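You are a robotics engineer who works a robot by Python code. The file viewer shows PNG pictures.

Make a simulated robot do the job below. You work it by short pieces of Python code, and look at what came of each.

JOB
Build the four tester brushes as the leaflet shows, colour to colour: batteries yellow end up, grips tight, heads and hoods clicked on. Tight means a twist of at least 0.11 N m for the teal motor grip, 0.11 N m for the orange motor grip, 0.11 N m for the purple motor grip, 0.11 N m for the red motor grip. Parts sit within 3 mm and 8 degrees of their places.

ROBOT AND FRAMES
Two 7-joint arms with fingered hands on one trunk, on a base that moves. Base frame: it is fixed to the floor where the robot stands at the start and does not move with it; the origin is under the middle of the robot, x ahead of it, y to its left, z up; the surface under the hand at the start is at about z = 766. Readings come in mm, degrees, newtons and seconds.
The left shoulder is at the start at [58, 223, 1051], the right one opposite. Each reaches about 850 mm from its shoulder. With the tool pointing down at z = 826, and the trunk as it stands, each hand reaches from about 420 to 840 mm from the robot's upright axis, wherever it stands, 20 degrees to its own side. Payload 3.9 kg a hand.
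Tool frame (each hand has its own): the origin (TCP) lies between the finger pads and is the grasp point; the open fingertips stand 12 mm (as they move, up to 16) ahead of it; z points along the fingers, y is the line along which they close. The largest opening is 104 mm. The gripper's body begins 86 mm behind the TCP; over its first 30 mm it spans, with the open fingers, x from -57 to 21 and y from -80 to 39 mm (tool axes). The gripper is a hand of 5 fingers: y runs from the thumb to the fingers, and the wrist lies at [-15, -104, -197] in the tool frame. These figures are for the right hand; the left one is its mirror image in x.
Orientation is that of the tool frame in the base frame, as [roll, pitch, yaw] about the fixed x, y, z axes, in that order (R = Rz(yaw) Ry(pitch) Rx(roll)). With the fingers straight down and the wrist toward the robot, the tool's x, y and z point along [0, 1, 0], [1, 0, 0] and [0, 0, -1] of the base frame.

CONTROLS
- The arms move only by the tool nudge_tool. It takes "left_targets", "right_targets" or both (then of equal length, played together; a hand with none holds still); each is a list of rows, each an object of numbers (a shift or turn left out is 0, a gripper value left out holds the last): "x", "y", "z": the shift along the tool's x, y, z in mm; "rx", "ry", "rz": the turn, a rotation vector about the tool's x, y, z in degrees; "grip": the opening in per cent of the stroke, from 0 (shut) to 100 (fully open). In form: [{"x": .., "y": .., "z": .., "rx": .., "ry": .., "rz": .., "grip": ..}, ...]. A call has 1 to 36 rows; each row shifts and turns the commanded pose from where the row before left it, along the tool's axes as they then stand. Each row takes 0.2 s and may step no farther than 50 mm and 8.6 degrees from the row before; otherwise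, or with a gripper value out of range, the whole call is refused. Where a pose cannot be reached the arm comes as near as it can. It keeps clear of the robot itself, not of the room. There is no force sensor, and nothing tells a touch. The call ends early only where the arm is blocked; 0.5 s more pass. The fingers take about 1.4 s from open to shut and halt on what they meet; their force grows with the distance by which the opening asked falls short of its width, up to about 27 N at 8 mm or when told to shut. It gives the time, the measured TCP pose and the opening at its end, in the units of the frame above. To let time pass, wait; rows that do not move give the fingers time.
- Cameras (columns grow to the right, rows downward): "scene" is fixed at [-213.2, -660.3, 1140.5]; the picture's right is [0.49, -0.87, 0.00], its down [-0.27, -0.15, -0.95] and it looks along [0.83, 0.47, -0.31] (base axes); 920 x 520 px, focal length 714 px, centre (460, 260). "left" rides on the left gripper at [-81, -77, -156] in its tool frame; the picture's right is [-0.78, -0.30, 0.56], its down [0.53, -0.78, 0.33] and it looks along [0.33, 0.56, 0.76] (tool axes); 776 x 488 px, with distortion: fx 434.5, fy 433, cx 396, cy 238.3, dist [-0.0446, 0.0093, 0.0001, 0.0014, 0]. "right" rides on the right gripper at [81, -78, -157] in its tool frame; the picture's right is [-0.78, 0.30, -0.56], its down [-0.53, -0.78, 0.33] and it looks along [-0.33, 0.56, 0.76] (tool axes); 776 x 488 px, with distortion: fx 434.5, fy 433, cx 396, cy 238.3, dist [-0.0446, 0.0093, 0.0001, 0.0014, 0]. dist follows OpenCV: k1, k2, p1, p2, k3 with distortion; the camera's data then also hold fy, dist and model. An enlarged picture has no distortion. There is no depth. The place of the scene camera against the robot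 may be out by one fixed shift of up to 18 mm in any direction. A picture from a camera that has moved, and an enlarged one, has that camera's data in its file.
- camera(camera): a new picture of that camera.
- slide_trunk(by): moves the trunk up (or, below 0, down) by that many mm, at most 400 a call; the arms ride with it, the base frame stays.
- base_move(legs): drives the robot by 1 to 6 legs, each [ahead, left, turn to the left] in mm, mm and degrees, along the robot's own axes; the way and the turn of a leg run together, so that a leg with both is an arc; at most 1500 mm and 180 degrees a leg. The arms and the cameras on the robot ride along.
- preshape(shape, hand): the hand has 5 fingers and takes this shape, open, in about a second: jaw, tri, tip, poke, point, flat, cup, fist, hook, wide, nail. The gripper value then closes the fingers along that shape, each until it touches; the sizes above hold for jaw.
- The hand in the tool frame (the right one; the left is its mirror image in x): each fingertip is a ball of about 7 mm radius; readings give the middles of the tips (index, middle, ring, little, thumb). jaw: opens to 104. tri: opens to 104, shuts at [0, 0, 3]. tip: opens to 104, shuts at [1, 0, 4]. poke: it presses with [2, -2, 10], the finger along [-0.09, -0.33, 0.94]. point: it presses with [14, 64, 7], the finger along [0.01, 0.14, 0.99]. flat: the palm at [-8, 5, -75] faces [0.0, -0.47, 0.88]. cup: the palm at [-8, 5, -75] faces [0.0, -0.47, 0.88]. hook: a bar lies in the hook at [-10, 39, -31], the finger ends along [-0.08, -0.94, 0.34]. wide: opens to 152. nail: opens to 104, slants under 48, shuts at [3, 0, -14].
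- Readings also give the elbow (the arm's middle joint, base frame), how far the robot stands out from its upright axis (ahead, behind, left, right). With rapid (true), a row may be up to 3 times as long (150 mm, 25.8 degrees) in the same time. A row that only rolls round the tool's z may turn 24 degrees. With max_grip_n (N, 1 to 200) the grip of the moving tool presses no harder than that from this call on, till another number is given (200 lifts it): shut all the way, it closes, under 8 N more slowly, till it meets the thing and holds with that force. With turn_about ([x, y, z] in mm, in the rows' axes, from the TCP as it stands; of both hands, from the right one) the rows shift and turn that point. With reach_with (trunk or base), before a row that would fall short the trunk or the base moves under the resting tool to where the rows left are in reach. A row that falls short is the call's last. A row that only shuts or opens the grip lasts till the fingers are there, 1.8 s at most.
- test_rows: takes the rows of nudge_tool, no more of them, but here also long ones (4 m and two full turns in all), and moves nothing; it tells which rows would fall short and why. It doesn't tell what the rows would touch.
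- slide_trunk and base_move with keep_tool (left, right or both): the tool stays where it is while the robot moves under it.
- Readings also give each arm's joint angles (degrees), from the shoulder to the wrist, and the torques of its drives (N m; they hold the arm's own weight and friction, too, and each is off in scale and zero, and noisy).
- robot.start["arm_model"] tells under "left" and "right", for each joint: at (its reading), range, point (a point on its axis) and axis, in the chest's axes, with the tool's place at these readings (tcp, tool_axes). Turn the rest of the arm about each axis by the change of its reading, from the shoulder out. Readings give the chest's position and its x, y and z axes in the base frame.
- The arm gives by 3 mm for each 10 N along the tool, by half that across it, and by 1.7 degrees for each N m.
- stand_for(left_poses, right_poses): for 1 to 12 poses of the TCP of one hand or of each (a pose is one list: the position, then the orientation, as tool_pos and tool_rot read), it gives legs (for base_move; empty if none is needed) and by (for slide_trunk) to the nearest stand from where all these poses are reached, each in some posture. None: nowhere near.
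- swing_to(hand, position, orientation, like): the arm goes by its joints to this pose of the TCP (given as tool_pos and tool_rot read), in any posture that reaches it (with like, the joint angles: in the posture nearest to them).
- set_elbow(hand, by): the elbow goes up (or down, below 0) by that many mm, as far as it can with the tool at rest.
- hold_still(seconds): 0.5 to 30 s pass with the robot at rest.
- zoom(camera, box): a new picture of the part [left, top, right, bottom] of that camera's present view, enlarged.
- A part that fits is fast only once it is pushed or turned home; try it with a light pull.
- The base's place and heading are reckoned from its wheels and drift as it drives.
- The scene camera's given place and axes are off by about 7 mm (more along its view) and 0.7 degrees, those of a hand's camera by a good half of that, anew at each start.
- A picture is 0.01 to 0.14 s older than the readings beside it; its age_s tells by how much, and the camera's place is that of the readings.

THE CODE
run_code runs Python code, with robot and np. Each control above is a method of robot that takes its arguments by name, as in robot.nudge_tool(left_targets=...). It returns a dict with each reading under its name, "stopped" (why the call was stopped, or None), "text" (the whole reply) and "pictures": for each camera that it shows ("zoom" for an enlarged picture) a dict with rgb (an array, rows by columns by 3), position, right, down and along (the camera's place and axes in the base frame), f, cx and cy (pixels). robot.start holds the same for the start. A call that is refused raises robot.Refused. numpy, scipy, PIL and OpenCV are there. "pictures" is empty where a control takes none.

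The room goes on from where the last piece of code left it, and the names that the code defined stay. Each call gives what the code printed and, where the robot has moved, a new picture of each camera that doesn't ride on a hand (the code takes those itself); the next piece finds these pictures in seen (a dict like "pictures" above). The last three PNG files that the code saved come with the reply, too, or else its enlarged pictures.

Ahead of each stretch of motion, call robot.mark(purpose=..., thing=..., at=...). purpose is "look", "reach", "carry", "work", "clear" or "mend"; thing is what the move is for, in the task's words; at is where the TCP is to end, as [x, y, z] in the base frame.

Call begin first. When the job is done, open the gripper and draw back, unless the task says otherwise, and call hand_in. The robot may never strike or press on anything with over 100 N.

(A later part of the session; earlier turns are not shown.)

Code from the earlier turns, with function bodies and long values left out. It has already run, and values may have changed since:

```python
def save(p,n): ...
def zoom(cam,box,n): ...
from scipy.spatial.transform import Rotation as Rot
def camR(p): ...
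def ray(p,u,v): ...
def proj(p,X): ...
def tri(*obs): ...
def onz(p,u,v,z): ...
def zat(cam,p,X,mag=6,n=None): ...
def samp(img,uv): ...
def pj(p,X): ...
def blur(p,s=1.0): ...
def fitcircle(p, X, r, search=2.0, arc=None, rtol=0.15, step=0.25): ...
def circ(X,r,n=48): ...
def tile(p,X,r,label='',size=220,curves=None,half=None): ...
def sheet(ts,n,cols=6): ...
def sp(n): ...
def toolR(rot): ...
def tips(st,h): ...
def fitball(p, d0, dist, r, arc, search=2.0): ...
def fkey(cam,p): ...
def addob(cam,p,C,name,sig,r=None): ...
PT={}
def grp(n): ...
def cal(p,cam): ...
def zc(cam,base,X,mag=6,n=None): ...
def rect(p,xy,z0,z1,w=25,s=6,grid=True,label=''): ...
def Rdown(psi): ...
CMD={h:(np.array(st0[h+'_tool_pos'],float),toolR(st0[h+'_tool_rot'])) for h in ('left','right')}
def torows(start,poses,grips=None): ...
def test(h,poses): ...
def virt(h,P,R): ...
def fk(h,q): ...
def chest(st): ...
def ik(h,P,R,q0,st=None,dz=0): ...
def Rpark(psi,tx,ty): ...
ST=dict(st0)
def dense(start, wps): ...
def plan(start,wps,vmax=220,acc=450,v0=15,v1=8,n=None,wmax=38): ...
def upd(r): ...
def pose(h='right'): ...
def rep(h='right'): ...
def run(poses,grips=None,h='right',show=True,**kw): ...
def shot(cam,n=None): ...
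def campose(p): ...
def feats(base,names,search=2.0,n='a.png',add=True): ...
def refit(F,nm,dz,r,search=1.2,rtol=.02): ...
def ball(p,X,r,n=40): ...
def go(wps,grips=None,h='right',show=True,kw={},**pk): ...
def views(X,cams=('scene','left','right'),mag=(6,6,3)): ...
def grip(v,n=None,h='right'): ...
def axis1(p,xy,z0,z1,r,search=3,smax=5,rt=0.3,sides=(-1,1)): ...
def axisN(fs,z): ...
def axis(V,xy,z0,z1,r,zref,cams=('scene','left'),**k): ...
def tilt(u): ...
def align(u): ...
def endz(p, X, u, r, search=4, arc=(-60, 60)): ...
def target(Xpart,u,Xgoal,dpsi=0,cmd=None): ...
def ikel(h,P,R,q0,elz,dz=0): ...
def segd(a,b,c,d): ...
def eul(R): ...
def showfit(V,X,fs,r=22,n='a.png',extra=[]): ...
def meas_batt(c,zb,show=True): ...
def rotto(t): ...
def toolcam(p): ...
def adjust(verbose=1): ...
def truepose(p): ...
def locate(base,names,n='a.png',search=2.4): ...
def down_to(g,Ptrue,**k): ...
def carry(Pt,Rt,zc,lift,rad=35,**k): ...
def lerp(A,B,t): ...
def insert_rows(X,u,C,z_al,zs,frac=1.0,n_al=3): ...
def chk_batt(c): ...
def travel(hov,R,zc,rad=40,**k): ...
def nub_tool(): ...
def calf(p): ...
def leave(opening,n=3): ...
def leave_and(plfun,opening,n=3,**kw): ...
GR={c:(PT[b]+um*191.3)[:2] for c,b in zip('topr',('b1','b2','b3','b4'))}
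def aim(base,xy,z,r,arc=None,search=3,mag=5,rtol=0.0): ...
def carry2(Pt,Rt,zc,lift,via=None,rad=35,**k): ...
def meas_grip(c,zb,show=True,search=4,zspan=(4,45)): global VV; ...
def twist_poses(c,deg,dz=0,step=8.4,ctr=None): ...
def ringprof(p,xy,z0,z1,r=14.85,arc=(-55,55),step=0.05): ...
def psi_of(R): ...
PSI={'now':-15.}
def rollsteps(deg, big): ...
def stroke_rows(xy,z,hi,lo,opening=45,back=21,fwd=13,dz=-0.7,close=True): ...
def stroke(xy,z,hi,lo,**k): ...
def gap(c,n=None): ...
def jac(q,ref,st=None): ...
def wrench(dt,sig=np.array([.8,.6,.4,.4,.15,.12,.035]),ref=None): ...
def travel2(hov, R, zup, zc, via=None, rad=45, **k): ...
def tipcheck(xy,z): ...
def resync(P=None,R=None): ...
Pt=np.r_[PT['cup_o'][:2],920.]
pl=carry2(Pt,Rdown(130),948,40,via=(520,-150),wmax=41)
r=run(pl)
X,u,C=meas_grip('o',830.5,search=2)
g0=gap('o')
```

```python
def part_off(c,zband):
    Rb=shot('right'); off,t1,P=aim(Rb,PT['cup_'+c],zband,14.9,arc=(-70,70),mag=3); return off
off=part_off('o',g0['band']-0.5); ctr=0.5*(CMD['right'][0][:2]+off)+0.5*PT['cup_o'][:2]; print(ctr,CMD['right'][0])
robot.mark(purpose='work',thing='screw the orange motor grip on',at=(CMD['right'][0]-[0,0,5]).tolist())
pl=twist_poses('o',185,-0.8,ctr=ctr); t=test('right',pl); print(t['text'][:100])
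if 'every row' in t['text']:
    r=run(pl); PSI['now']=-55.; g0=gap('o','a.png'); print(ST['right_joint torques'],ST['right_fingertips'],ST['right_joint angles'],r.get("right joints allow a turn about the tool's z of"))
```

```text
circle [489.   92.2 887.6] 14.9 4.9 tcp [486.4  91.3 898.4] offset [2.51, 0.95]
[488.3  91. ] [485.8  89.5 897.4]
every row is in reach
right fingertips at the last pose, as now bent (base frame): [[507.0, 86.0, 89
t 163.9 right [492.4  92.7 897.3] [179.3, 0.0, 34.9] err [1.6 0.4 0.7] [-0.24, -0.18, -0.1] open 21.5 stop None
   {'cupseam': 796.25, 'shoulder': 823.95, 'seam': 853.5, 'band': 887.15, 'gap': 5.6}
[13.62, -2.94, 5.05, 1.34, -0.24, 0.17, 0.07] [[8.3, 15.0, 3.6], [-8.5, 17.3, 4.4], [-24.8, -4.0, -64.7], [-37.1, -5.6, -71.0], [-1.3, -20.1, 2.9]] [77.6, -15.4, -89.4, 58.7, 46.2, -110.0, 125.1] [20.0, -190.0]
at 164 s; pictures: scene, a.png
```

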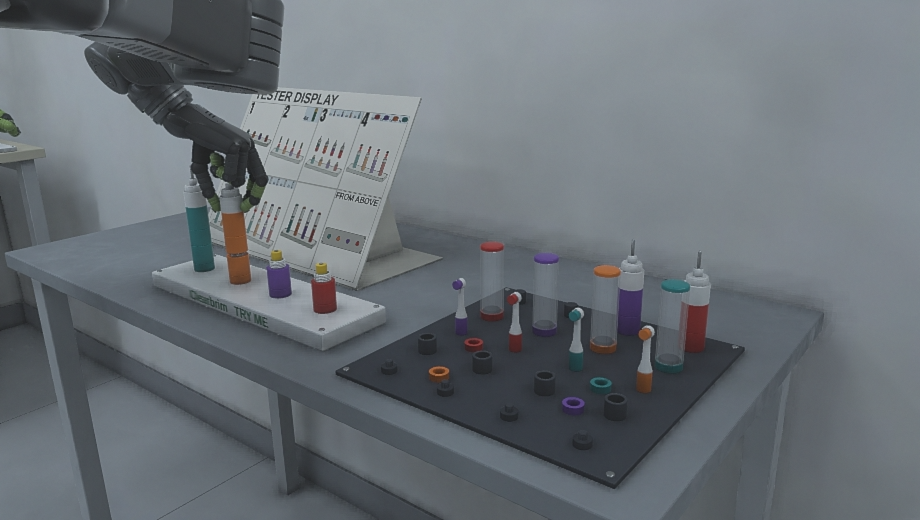

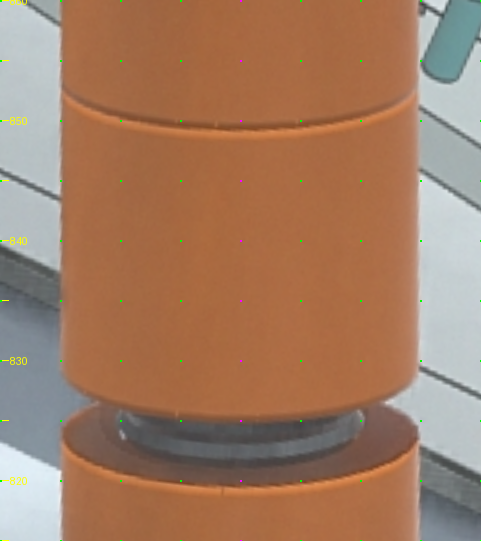

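```python
XY=PT['cup_o'][:2]+[-1.0,-0.2]; BASE=[]
for i in range(4):
    stroke(XY,824+g0['gap']+68.5,130,-55,dz=-1.0,fwd=14.5,back=22); g1=gap('o','a.png'); BASE.append(ST['right_joint torques'])
    adv=g0['gap']-g1['gap']; g0=g1
    if adv<0.8: break
```

```text
t 172.2 right [490.7  91.1 896.4] [179.6, -0.6, 34.6] err [ 3.5 -0.3 -0.7] [0.01, -0.72, -0.4] open 23.4 stop None
  torques [14.1, -4.48, 5.63, 1.16, 0.33, -0.36, -0.17] tips [[8.8, 16.4, 3.1], [-8.8, 17.2, 4.1], [-0.1, -20.5, 2.0]] [20.0, -200.0]
   {'cupseam': 796.25, 'shoulder': 823.95, 'seam': 852.45, 'band': 886.1, 'gap': 4.55}
t 180.1 right [490.1  91.5 894.8] [179.6, -0.4, 34.8] err [ 2.9  0.1 -1.2] [-0.1, -0.56, -0.2] open 19.9 stop None
  torques [13.33, -3.19, 5.73, 1.09, 0.14, -0.18, -0.01] tips [[8.8, 16.4, 3.1], [-8.8, 17.2, 4.1], [-0.1, -19.8, 3.0]] [20.0, -200.0]
   {'cupseam': 796.25, 'shoulder': 823.95, 'seam': 851.45, 'band': 885.1, 'gap': 3.55}
t 188.5 right [489.4  91.  893.8] [179.8, -0.3, 34.9] err [ 2.2 -0.4 -1.2] [0.01, -0.36, -0.1] open 21.6 stop None
  torques [14.13, -3.43, 5.94, 1.34, -0.35, 0.37, 0.06] tips [[8.8, 16.4, 3.1], [-9.7, 15.9, 4.5], [-0.1, -19.8, 3.0]] [20.0, -200.0]
   {'cupseam': 796.25, 'shoulder': 823.95, 'seam': 850.45, 'band': 884.1, 'gap': 2.55}
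t 196.5 right [490.   91.2 893.4] [-180.0, -0.4, 34.9] err [ 2.8 -0.2 -0.6] [0.23, -0.33, -0.1] open 22.1 stop None
  torques [14.73, -3.52, 5.97, 0.69, -0.28, -0.21, 0.02] tips [[8.8, 16.3, 4.0], [-9.4, 16.5, 4.2], [-0.1, -19.8, 3.0]] [20.0, -200.0]
   {'cupseam': 796.25, 'shoulder': 823.95, 'seam': 849.45, 'band': 883.1, 'gap': 1.55}
at 196 s; pictures: scene, a.png
```

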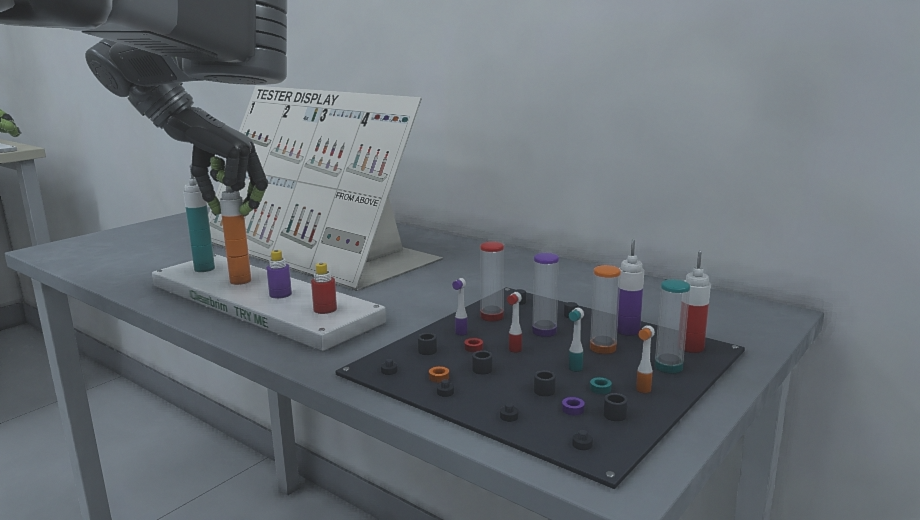

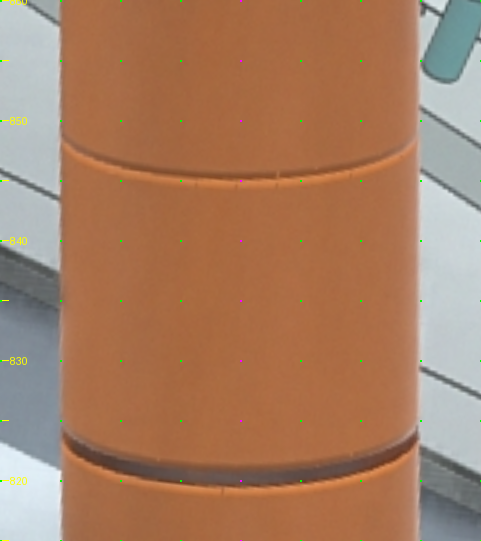

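```python
stroke(XY+[-0.8,0],824+g0['gap']+68.5,137,-55,dz=-1.0,fwd=14,back=23); g0=gap('o','a.png')
def twist_est(c,BASE):
    ref=np.r_[PT['cup_'+c][:2],890]; b=np.mean(BASE,0)
    print('free',[round(wrench(np.array(t)-b,ref=ref)[0][5],2) for t in BASE]); w,sd=wrench(np.array(ST['right_joint torques'])-b,ref=ref); print('now',np.round(w,2).tolist(),'sd',round(sd[5],2))
twist_est('o',BASE)
```

```text
t 204.8 right [491.   93.1 892.5] [179.8, -0.6, 35.1] err [ 4.6  1.7 -0.5] [0.18, -0.61, 0.1] open 19.3 stop None
  torques [12.15, -3.24, 4.66, 1.02, 0.95, -1.34, -0.03] tips [[10.2, 14.2, 3.6], [-8.0, 18.6, 3.9], [-2.9, -19.9, 3.0]] [20.0, -200.0]
   {'cupseam': 796.25, 'shoulder': 823.9, 'seam': 848.5, 'band': 882.1, 'gap': 0.6}
free [np.float64(0.07), np.float64(-0.06), np.float64(0.02), np.float64(-0.03)]
now [-5.12, -3.81, -1.33, -0.03, -0.02, -0.3] sd 0.08
at 205 s; pictures: scene, a.png
```

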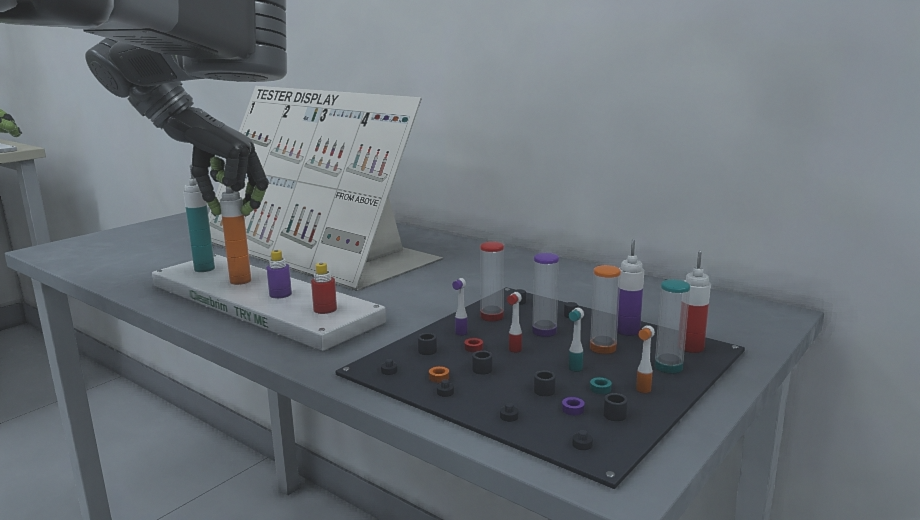

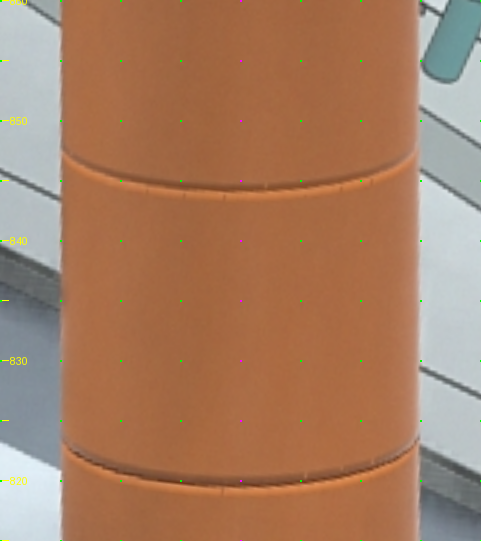

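```python
hov=np.r_[GR['p'],902]; pl=travel2(hov,Rdown(35),956,925,via=(525,-150,960))
print(test('right',[(hov,Rdown(35)),(hov-[0,0,67],Rdown(35))])['text'][:50])
robot.mark(purpose='reach',thing='purple motor grip',at=[*hov[:2],835]); leave_and(pl,48); print(ST['right_joint angles'])
Rb=shot('right'); off,t1,P=aim(Rb,GR['p'],823,14.9,arc=(-80,80),search=4)
sheet([t1,tipcheck(GR['p'],885)],'a.png'); g0=gap('o')
```

```text
every row is in reach
right fingertips at the last
t 210.8 right [ 605.6 -435.3  901.3] [-179.9, 0.1, 124.4] err [-3.9 -0.9 -0.7] [-0.14, 0.03, -0.6] open 50.7 stop None
[80.9, 52.0, -87.7, 48.9, 116.1, -53.4, -48.6]
circle [ 610.3 -437.1  823. ] 14.9 7.6 tcp [ 607.1 -435.2  901.6] offset [3.22, -1.88]
   {'cupseam': 796.3, 'shoulder': 823.9, 'seam': 848.5, 'band': 882.15, 'gap': 0.55}
at 211 s; pictures: scene, a.png
```

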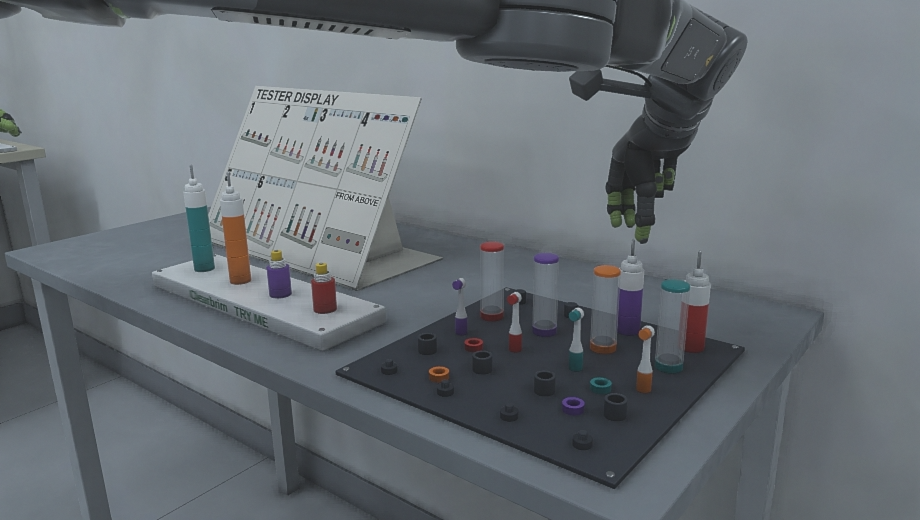

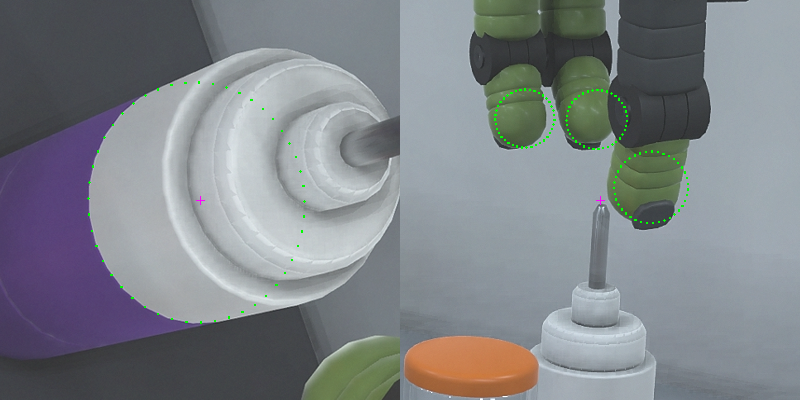

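```python
Q=Rot.from_euler('z',-0.4,degrees=True).as_matrix()
CMD['right']=(np.r_[GR['o'],902]+Q@(CMD['right'][0]-[625.0,-355.5,903.0]),Q@CMD['right'][1]); print(CMD['right'][0])
g=np.r_[CMD['right'][0][:2]+[3.2,-0.9],835.3]; print(g)
go([(g+[0,0,35],Rdown(35),15),(g,None)],vmax=130,acc=280)
grip(0,12)
V=views(g-[0,0,8],cams=('scene','right'),mag=(6,2.5)); sheet([tile(p,g-[0,0,0],36,size=440,curves=[]) for p in V.values()],'a.png')
def psirange(c,his,los,z=895):
    pre=[(CMD['right'][0]+[0,0,110],CMD['right'][1]),([500,-150,950],Rdown(60)),(np.r_[PT['cup_'+c][:2],z],Rdown(60))]
    for psi in list(his)+list(los):
        pl=pre+[(np.r_[PT['cup_'+c][:2],z],Rdown(a)) for a in np.linspace(60,psi,4)[1:]]
        print(psi,test('right',pl)['text'][:90].replace('\n',' '))
psirange('p',(150,160,170,180),(-70,-85,-100,-120))
```

```text
[ 606.6 -434.2  901. ]
[ 609.8 -435.1  835.3]
t 212.3 right [ 611.2 -434.5  835.2] [-179.8, 0.0, 124.9] err [ 1.4  0.6 -0.1] [-0.11, 0.16, -0.1] open 50.7 stop None
t 214.2 right [ 609.3 -435.5  835.8] [-179.8, 0.1, 124.9] err [-0.5 -0.4  0.5] [-0.2, 0.11, -0.1] open 22.7 stop None
[[9.3, 15.9, 3.4], [-9.5, 17.1, 3.9], [-24.5, -6.8, -61.8], [-35.7, -8.0, -67.0], [0.3, -20.7, 3.5]]
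150 every row is in reach right fingertips at the last pose, as now bent (base frame): [[455.0
160 every row is in reach right fingertips at the last pose, as now bent (base frame): [[456.0
170 every row is in reach right fingertips at the last pose, as now bent (base frame): [[456.0
180 every row is in reach right fingertips at the last pose, as now bent (base frame): [[458.0
-70 every row is in reach right fingertips at the last pose, as now bent (base frame): [[488.0
-85 every row is in reach right fingertips at the last pose, as now bent (base frame): [[484.0
-100 every row is in reach right fingertips at the last pose, as now bent (base frame): [[480.0
-120 every row is in reach right fingertips at the last pose, as now bent (base frame): [[474.0
at 214 s; pictures: scene, a.png
```

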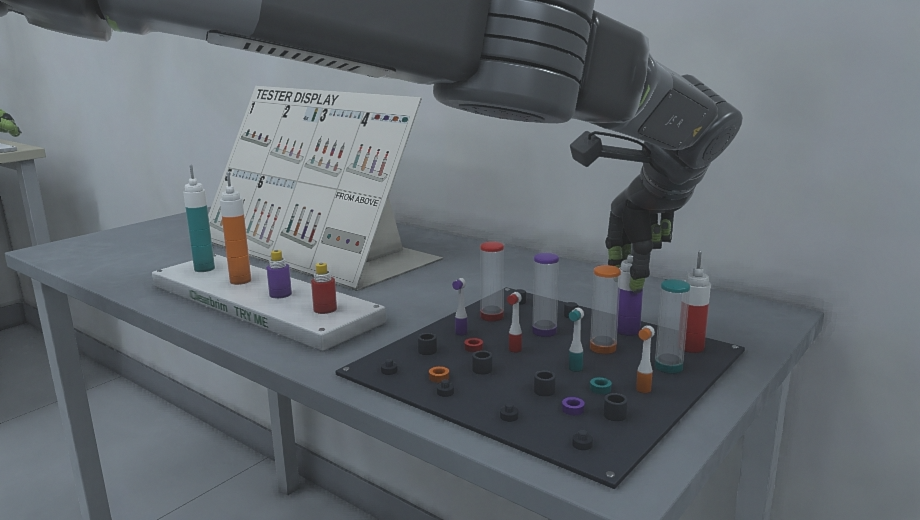

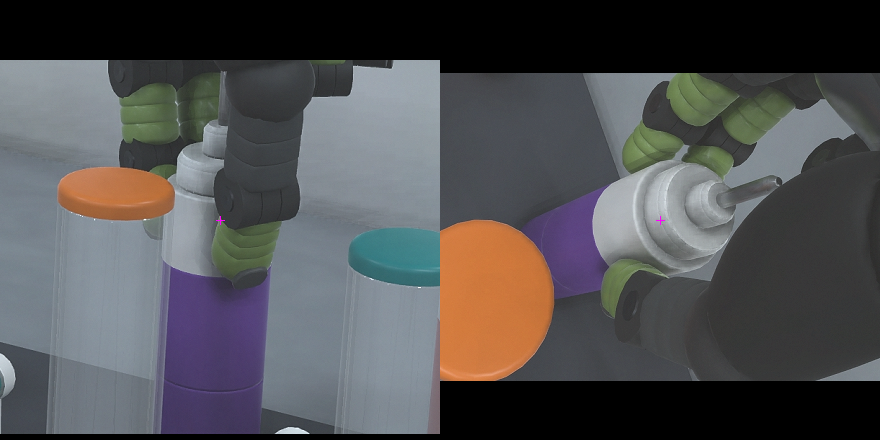

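```python
Pt=np.r_[PT['cup_p'][:2],920.]
pl=carry2(Pt,Rdown(163),948,40,via=(510,-200),wmax=41); print(len(pl))
robot.mark(purpose='carry',thing='purple motor grip to the purple base',at=[*Pt[:2],898]); r=run(pl); print(ST['right_joint angles'],r.get("right joints allow a turn about the tool's z of"))
X,u,C=meas_grip('p',850.5)
```

```text
20
t 219.3 right [475.3   4.2 919.5] [-179.9, 0.0, -106.7] err [ 1.6  1.2 -0.5] [-0.03, -0.1, 0.3] open 23.2 stop None
[84.3, 0.1, -89.9, 42.4, 117.0, -103.2, -118.5] [270.0, -60.0]
grip [476.7   5.9 850.2] seam [850.5, 850.0] band [850.7, 849.8] cupseam [795.1, 794.7] tilt [-0.6, 0.11] off [1.43, 1.11, 16.45] [4.6, 3.0, 3.7, 4.1]
at 219 s; pictures: scene, a.png
```

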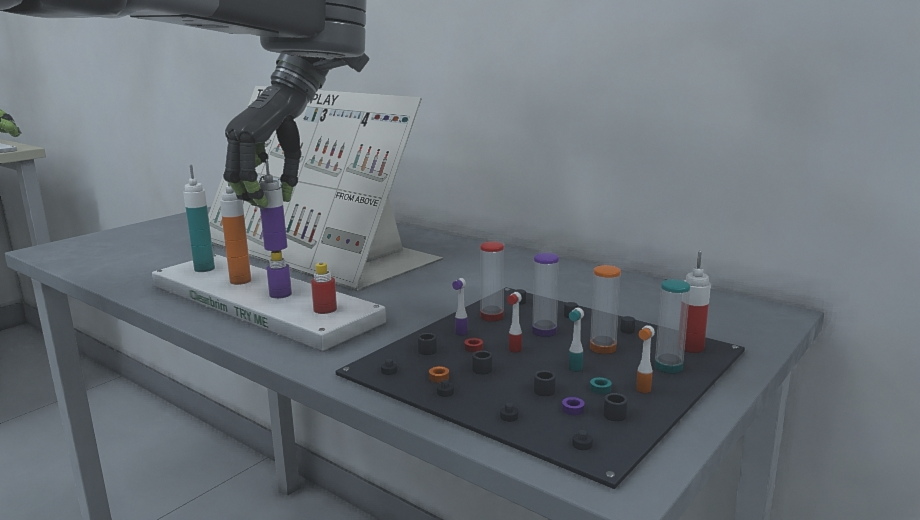

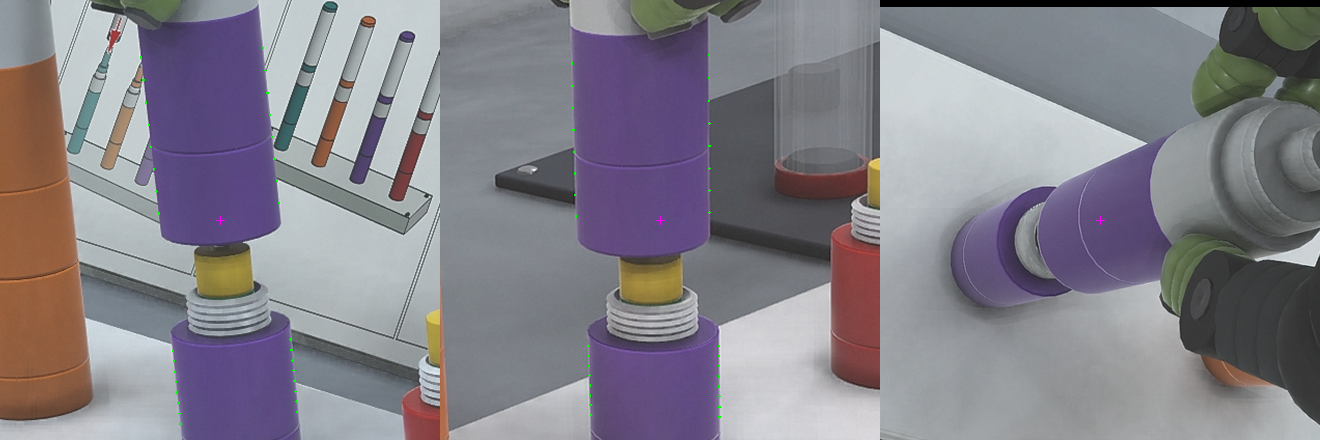

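```python
run(insert_rows(X,u,C,846.5,[842.5,839,836.8,836]))
X,u,C=meas_grip('p',835.5,search=2.5)
```

```text
t 221.2 right [472.    1.7 906.1] [179.4, 0.0, -106.6] err [-1.  -0.1  0.3] [0.06, -0.02, 0.4] open 19.7 stop None
grip [475.1   4.8 836.2] seam [836.39, 835.99] band [836.48, 835.88] cupseam [795.1, 794.7] tilt [-0.19, -1.43] off [-0.23, 0.04, 2.39] [4.6, 2.8, 3.8, 4.1]
at 221 s; pictures: scene, a.png
```

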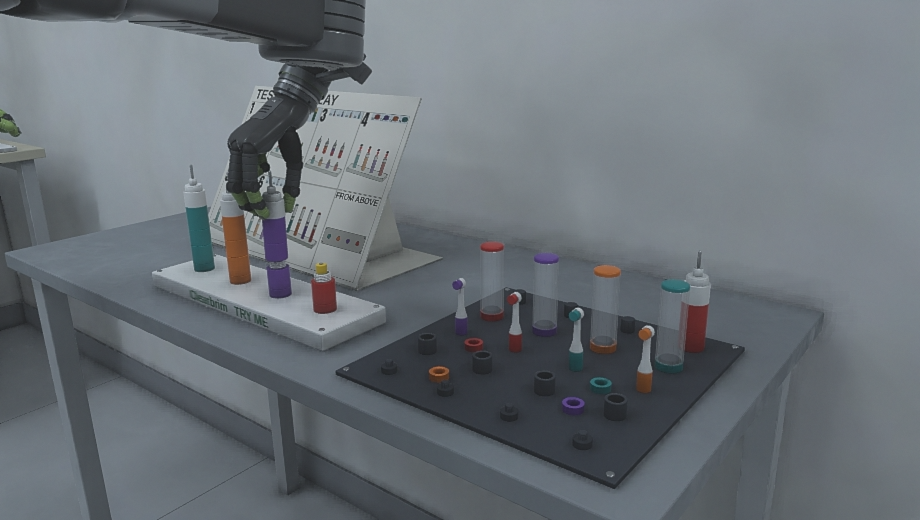

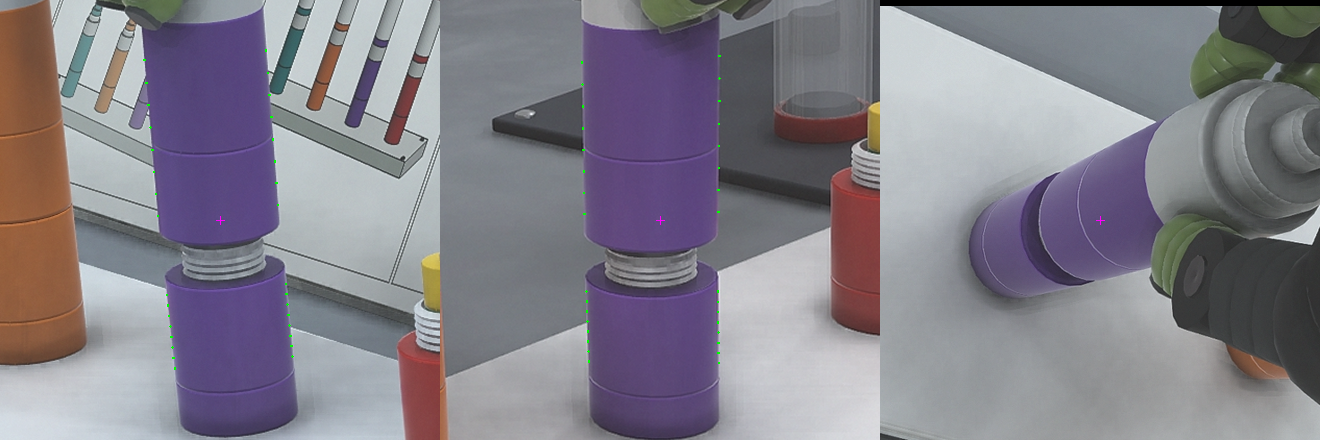

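```python
run(insert_rows(X,u,C,834.8,[833.3,832,830.3,828.6,827.5],frac=0.7,n_al=2))
X,u,C=meas_grip('p',830.5,search=2); print(ST['right_joint torques'],ST['right_fingertips']); g0=gap('p')
```

```text
t 222.9 right [471.8   2.5 900.8] [179.6, -1.0, -106.8] err [-1.6 -0.5  3.7] [0.05, -0.05, 0.2] open 20.0 stop None
grip [475.3   4.5 830.5] seam [830.8, 830.3] band [830.9, 830.2] cupseam [795.1, 794.8] tilt [0.0, 0.0] off [-0.02, -0.12, -3.25] [4.5, 3.1, 3.7, 4.3]
[15.22, -1.34, 3.84, 0.17, 0.42, -0.21, 0.02] [[8.6, 16.1, 4.1], [-8.4, 16.7, 4.4], [-25.0, -6.1, -65.0], [-37.1, -6.2, -69.7], [1.0, -21.5, 2.6]]
   {'cupseam': 796.2, 'shoulder': 823.8, 'seam': 854.4, 'band': 888.05, 'gap': 6.55}
at 223 s; pictures: scene, a.png
```

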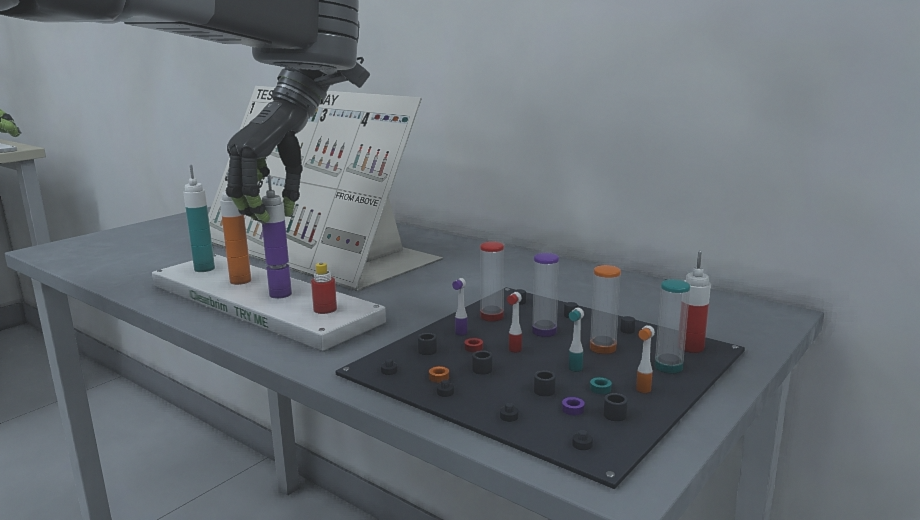

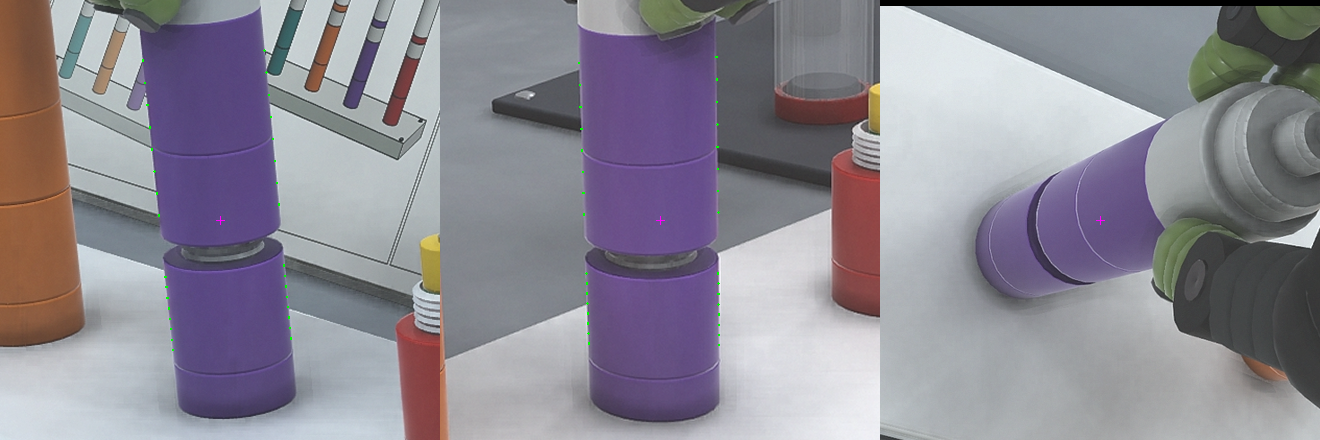

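```python
def screw_down(c,hi,lo,n):
    global g0,BASE,XY
    off=part_off(c,g0['band']-0.5); ctr=0.5*(CMD['right'][0][:2]+off)+0.5*PT['cup_'+c][:2]; print(ctr,CMD['right'][0]); d=(hi-lo)/180
    pl=twist_poses(c,hi-lo,-d+0.4,ctr=ctr); t=test('right',pl)
    if 'every row' not in t['text']: print(t['text']); return
    r=run(pl); PSI['now']=float(lo); g1=gap(c,'a.png'); adv=g0['gap']-g1['gap']; g0=g1; print(ST['right_joint angles'])
    XY=PT['cup_'+c][:2]+[-0.3,0]; BASE=[]
    for i in range(n):
        if adv<0.75*d: print('advance short'); break
        stroke(XY,824+g0['gap']+68.5,hi,lo,dz=-d,fwd=15.2,back=23.5); g1=gap(c,'a.png'); BASE.append(ST['right_joint torques']); adv=g0['gap']-g1['gap']; g0=g1
robot.mark(purpose='work',thing='screw the purple motor grip on',at=(CMD['right'][0]-[0,0,5]).tolist())
screw_down('p',163,-60,3)
```

```text
circle [473.5   2.1 887.5] 14.9 5.4 tcp [472.7   1.7 901.2] offset [0.86, 0.44]
[474.    3.2] [473.4   3.  897.1]
t 228.8 right [475.3   3.2 897.4] [179.4, -1.3, 30.0] err [0.7 0.2 1.1] [-0.02, -0.29, -0.0] open 22.2 stop None
   {'cupseam': 796.2, 'shoulder': 823.85, 'seam': 853.2, 'band': 886.8, 'gap': 5.35}
[85.8, 1.0, -99.9, 82.3, 61.2, -108.3, 140.8]
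t 238.1 right [474.3   2.3 898.5] [179.9, -0.1, 30.1] err [ 0.9 -0.7  1.9] [-0.04, -0.14, 0.1] open 21.8 stop None
  torques [15.23, -1.59, 6.58, -0.15, -0.13, -0.54, -0.07] tips [[9.6, 18.4, 4.2], [-8.7, 18.2, 4.0], [0.7, -20.5, 2.6]] [50.0, -120.0]
   {'cupseam': 796.2, 'shoulder': 823.85, 'seam': 851.95, 'band': 885.6, 'gap': 4.1}
t 247.0 right [473.6   2.3 896.3] [-180.0, 0.0, 29.9] err [ 0.2 -0.7  0.9] [0.0, -0.0, -0.1] open 19.8 stop None
  torques [15.32, -1.94, 6.51, -0.16, -0.66, -0.05, 0.07] tips [[9.9, 15.7, 4.8], [-9.2, 16.2, 4.4], [1.8, -20.7, 3.5]] [50.0, -120.0]
   {'cupseam': 796.2, 'shoulder': 823.85, 'seam': 850.75, 'band': 884.4, 'gap': 2.9}
t 256.2 right [473.4   1.6 896.6] [179.7, -0.1, 30.0] err [ 0.  -1.4  2.4] [-0.21, -0.24, -0.0] open 19.9 stop None
  torques [13.68, -1.47, 5.62, 0.0, 0.2, -0.18, 0.0] tips [[8.0, 18.3, 3.7], [-10.7, 16.9, 3.8], [1.5, -19.9, 1.7]] [50.0, -120.0]
   {'cupseam': 796.2, 'shoulder': 823.85, 'seam': 849.5, 'band': 883.15, 'gap': 1.65}
at 256 s; pictures: scene, a.png
```

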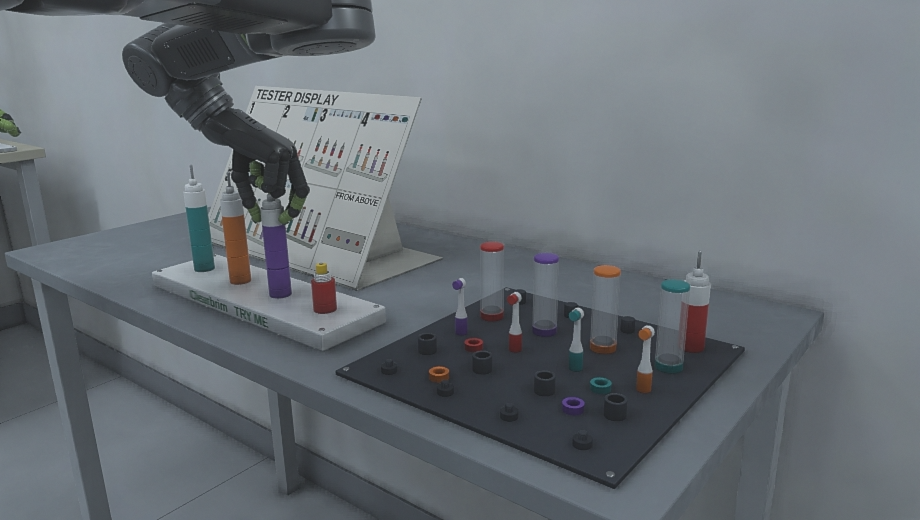

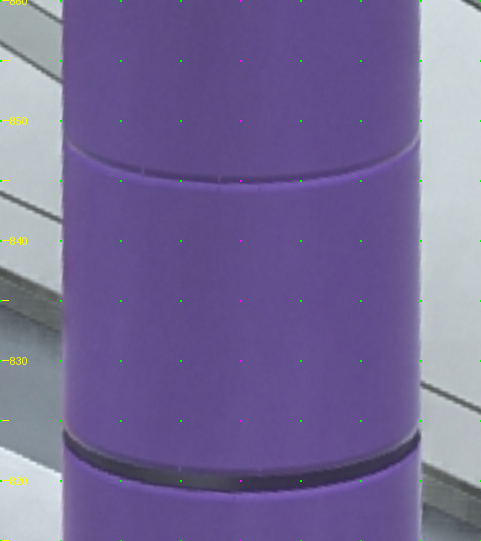

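```python
stroke(XY,824+g0['gap']+68.5,161,-60,dz=-1.1,fwd=15,back=23.5); g0=gap('p','a.png'); twist_est('p',BASE)
```

```text
t 265.1 right [476.    3.3 895. ] [-180.0, -0.2, 30.2] err [2.6 0.3 2. ] [0.1, -0.17, 0.2] open 20.3 stop None
  torques [13.78, -1.56, 6.06, 0.47, 0.96, -1.22, 0.0] tips [[10.3, 13.9, 3.7], [-8.1, 18.0, 4.3], [-2.1, -19.7, 3.3]] [50.0, -120.0]
   {'cupseam': 796.2, 'shoulder': 823.8, 'seam': 848.45, 'band': 882.05, 'gap': 0.6}
free [np.float64(0.04), np.float64(0.03), np.float64(-0.07)]
now [-5.62, -2.22, 1.75, 0.0, 0.03, -0.31] sd 0.08
at 265 s; pictures: scene, a.png
```

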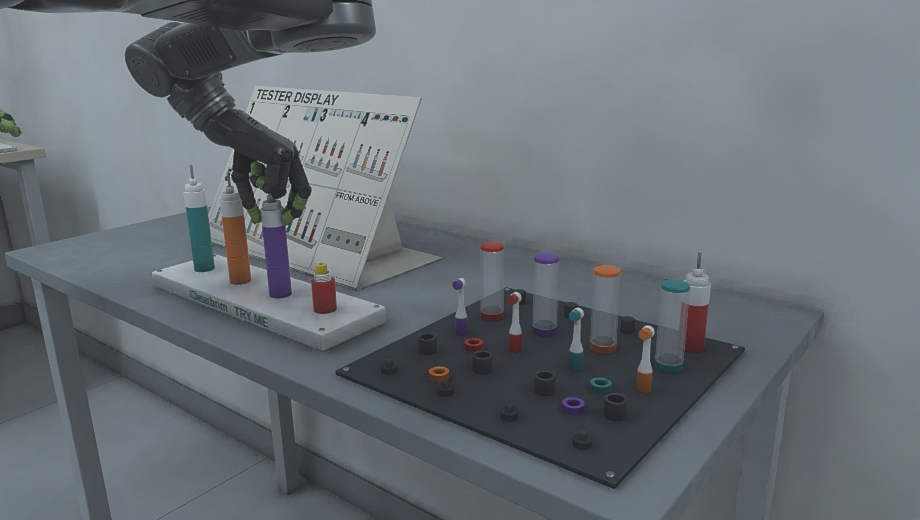

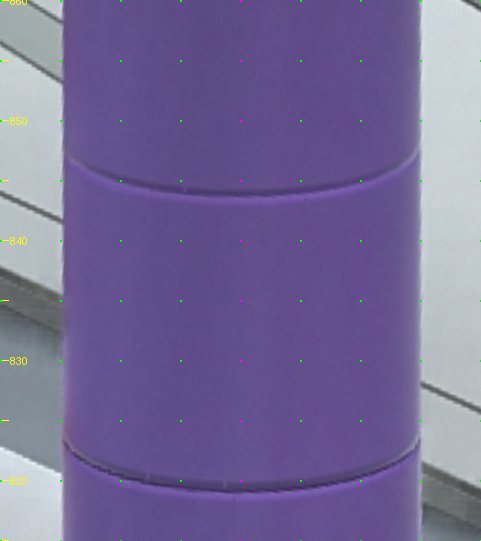

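```python
hov=np.r_[GR['r'],902]; pl=travel2(hov,Rdown(-50),956,925,via=(510,-200,960))
print(test('right',[(hov,Rdown(-50)),(hov-[0,0,67],Rdown(-50))])['text'][:50])
robot.mark(purpose='reach',thing='red motor grip',at=[*hov[:2],835]); leave_and(pl,48); print(ST['right_joint angles'])
Rb=shot('right','b.png'); off,t1,P=aim(Rb,GR['r'],823,14.9,arc=(-80,80),search=4)
sheet([t1,tipcheck(GR['r'],885)],'a.png'); g0=gap('p')
```

```text
every row is in reach
right fingertips at the last
t 271.4 right [ 595.9 -511.   904.2] [179.9, -0.2, 39.7] err [-0.5  2.3  2.2] [0.05, -0.22, -0.3] open 49.7 stop None
[95.7, 52.7, -115.4, 65.3, 63.7, -57.1, 77.7]
circle [ 597.5 -513.4  823. ] 14.9 7.8 tcp [ 597.6 -510.7  904.1] offset [-0.09, -2.67]
   {'cupseam': 796.25, 'shoulder': 823.8, 'seam': 848.45, 'band': 882.05, 'gap': 0.55}
at 271 s; pictures: scene, b.png, a.png
```

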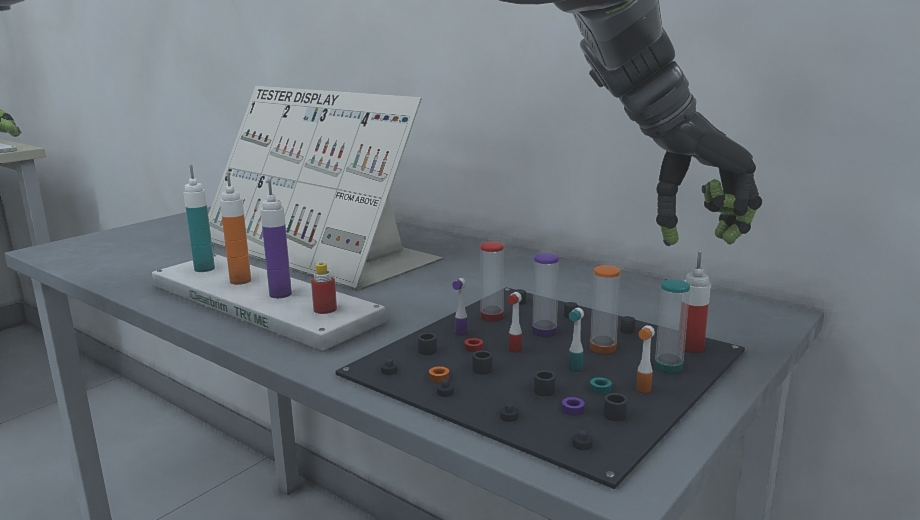

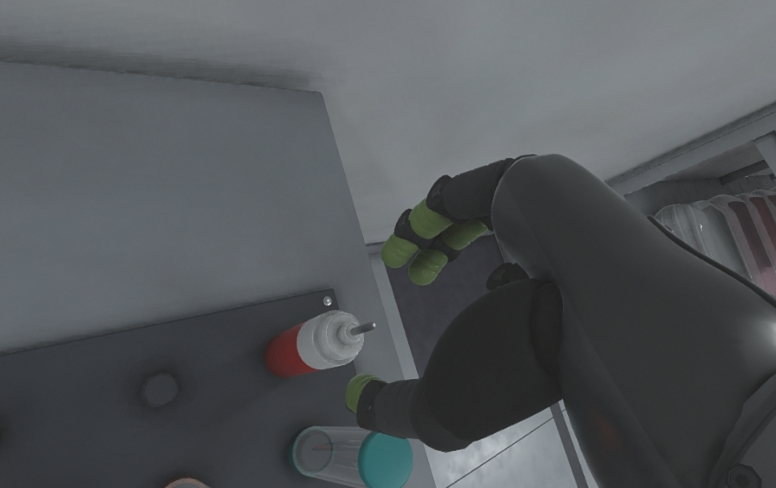

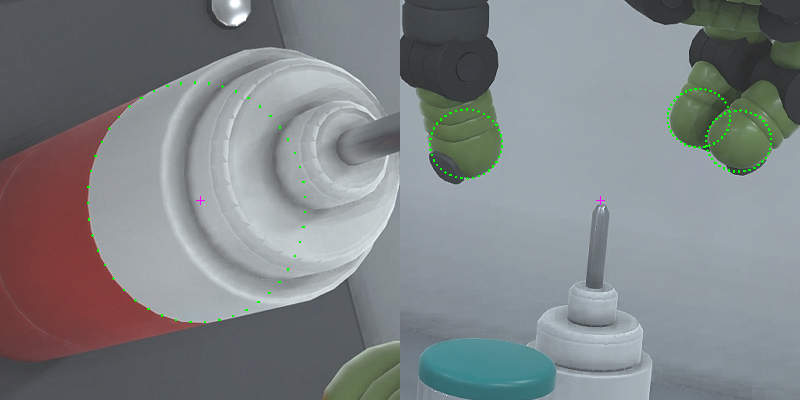

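```python
g=np.r_[CMD['right'][0][:2]+[0.4,-1.9],834.5]
go([(g+[0,0,35],None,15),(g,None)],vmax=130,acc=280)
grip(0,12)
V=views(g-[0,0,8],cams=('scene','right'),mag=(6,2.5)); sheet([tile(p,g-[0,0,0],36,size=440,curves=[]) for p in V.values()],'a.png')
```

```text
t 272.8 right [ 597.5 -514.8  837.3] [-180.0, -0.1, 39.8] err [0.7 0.4 2.8] [0.06, -0.08, -0.2] open 49.7 stop None
t 274.4 right [ 597.4 -515.7  837.7] [179.9, -0.1, 39.7] err [ 0.6 -0.5  3.2] [-0.01, -0.14, -0.3] open 23.2 stop None
[[9.1, 18.7, 2.9], [-9.3, 18.4, 3.6], [-25.1, -7.7, -57.8], [-35.9, -8.2, -63.6], [-0.3, -18.7, 2.8]]
at 274 s; pictures: scene, a.png
```

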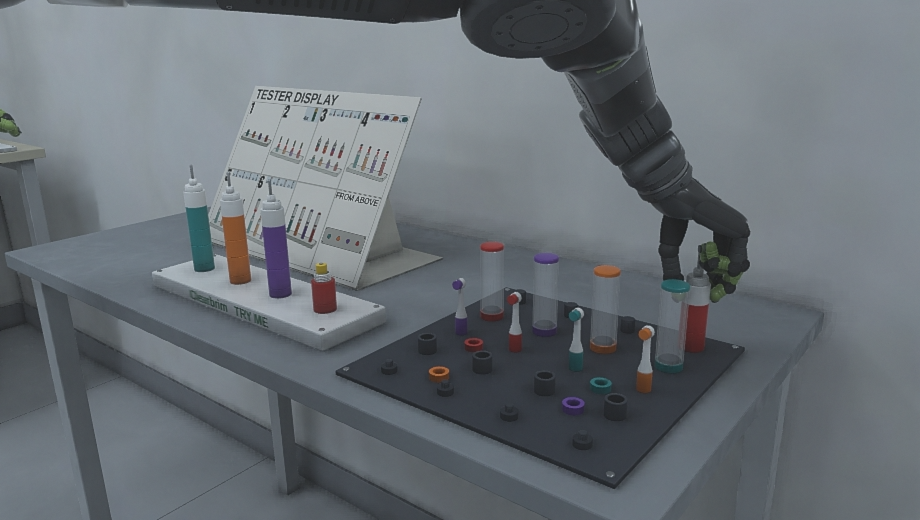

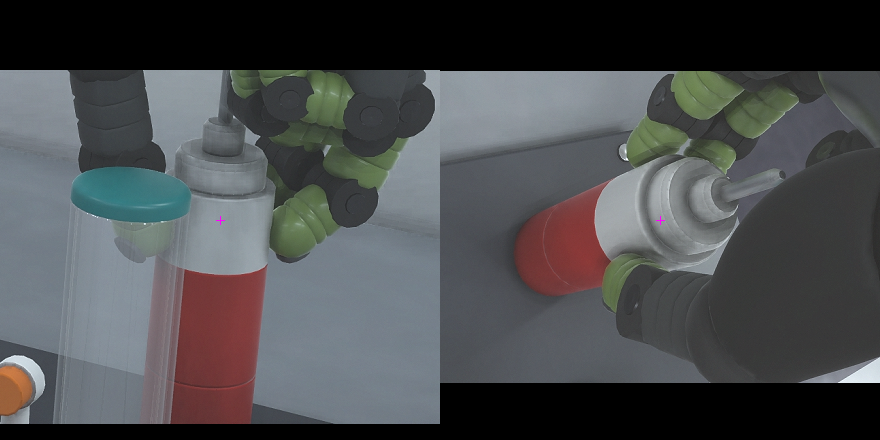

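```python
Pt=np.r_[PT['cup_r'][:2],922.5]
P0=CMD['right'][0]
pl=plan(CMD['right'],[(P0+[0,0,40],CMD['right'][1],0.01),(np.r_[P0[:2],952],None,40),([515,-320,952],Rdown(55),120),(np.r_[Pt[:2],952],Rdown(163),29),(Pt,None)],acc=350,v0=10,wmax=41)
t=test('right',pl); print(len(pl),t['text'][:150])
if 'every row' in t['text']:
    robot.mark(purpose='carry',thing='red motor grip to the red base',at=[*Pt[:2],900]); r=run(pl); print(ST['right_joint angles'],r.get("right joints allow a turn about the tool's z of"))
    X,u,C=meas_grip('r',851.5)
```

```text
31 every row is in reach
right fingertips at the last pose, as now bent (base frame): [[440.0, -89.0, 921.0], [445.0, -72.0, 920.0], [474.0, -64.0, 982.0
t 281.4 right [459.  -86.1 923.9] [-179.9, -0.1, -107.0] err [-0.2 -0.6  1.4] [-0.12, -0.07, 0.0] open 22.2 stop None
[87.4, 17.0, -96.1, 61.4, 122.4, -99.6, -117.9] [100.0, -70.0]
grip [461.1 -83.9 853.5] seam [853.8, 853.3] band [854.0, 853.3] cupseam [794.8, 794.2] tilt [-0.23, 0.46] off [0.03, 0.04, 19.75] [4.6, 3.3, 4.2, 4.0]
at 281 s; pictures: scene, a.png
```

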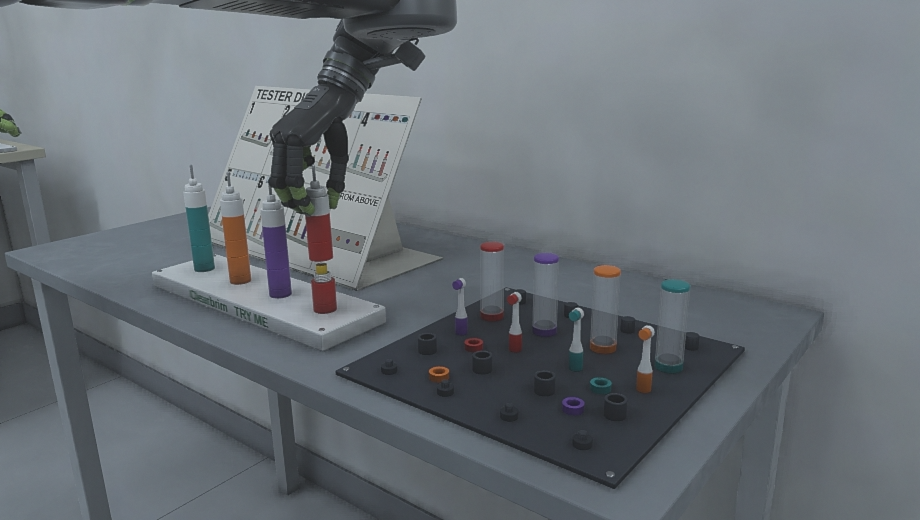

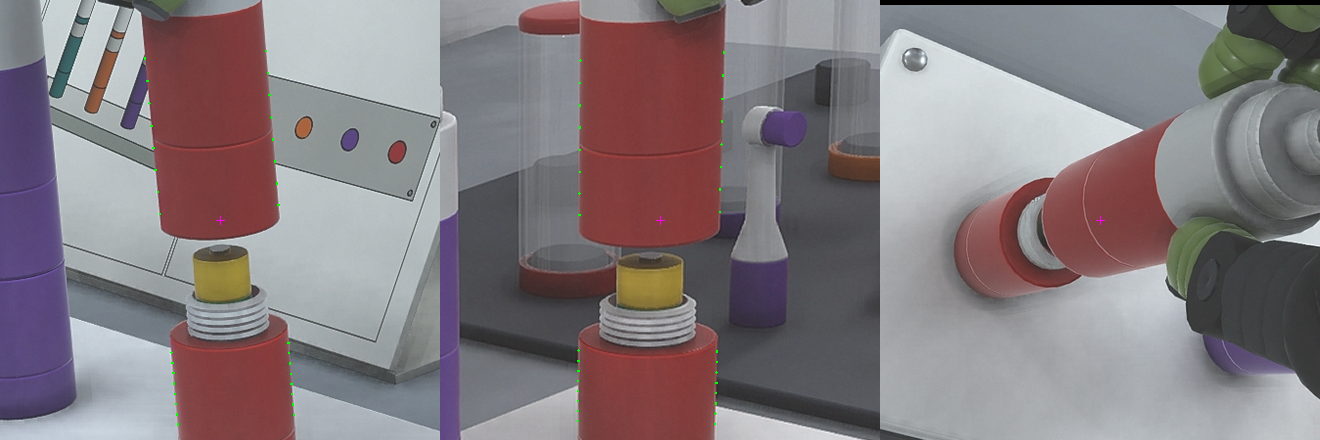

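```python
run(insert_rows(X,u,C,846.5,[842,838.5,836.5,835.8],n_al=2))
X,u,C=meas_grip('r',835.5,search=2.5,show=False)
if np.linalg.norm((X-C)[:2])<2.5 and np.degrees(np.linalg.norm(u[:2]))<2.5:
    run(insert_rows(X,u,C,834.6,[833.3,832,830.3,828.6,827.5],frac=0.7,n_al=2))
    X,u,C=meas_grip('r',830.5,search=2); print(ST['right_joint torques'],ST['right_fingertips']); g0=gap('r')
```

```text
t 282.8 right [459.8 -86.2 908.1] [179.7, 0.1, -107.1] err [ 0.4 -0.1  3.4] [-0.28, 0.03, -0.1] open 22.2 stop None
grip [461.1 -83.4 837.8] seam [838.0, 837.6] band [838.2, 837.6] cupseam [794.8, 794.3] tilt [0.27, 0.24] off [-0.01, 0.55, 4.0] [4.9, 3.2, 4.1, 4.2]
t 284.4 right [459.6 -86.7 900.1] [179.8, 0.8, -107.0] err [0.4 0.1 5.7] [0.19, -0.08, -0.0] open 22.4 stop None
grip [459.4 -85.4 830.5] seam [830.6, 830.5] band [830.7, 830.6] cupseam [795.6, 794.2] tilt [0.31, 0.27] off [-0.26, -0.19, -3.25] [5.0, 2.9, 4.1, 4.1]
[13.11, -0.1, 4.75, 0.6, 0.34, 0.23, -0.05] [[9.3, 17.4, 2.9], [-8.0, 18.8, 4.1], [-25.1, -4.4, -65.3], [-36.7, -5.0, -71.0], [-0.1, -20.3, 3.5]]
   {'cupseam': 796.1, 'shoulder': 823.7, 'seam': 854.35, 'band': 887.95, 'gap': 6.6}
at 284 s; pictures: scene, a.png
```

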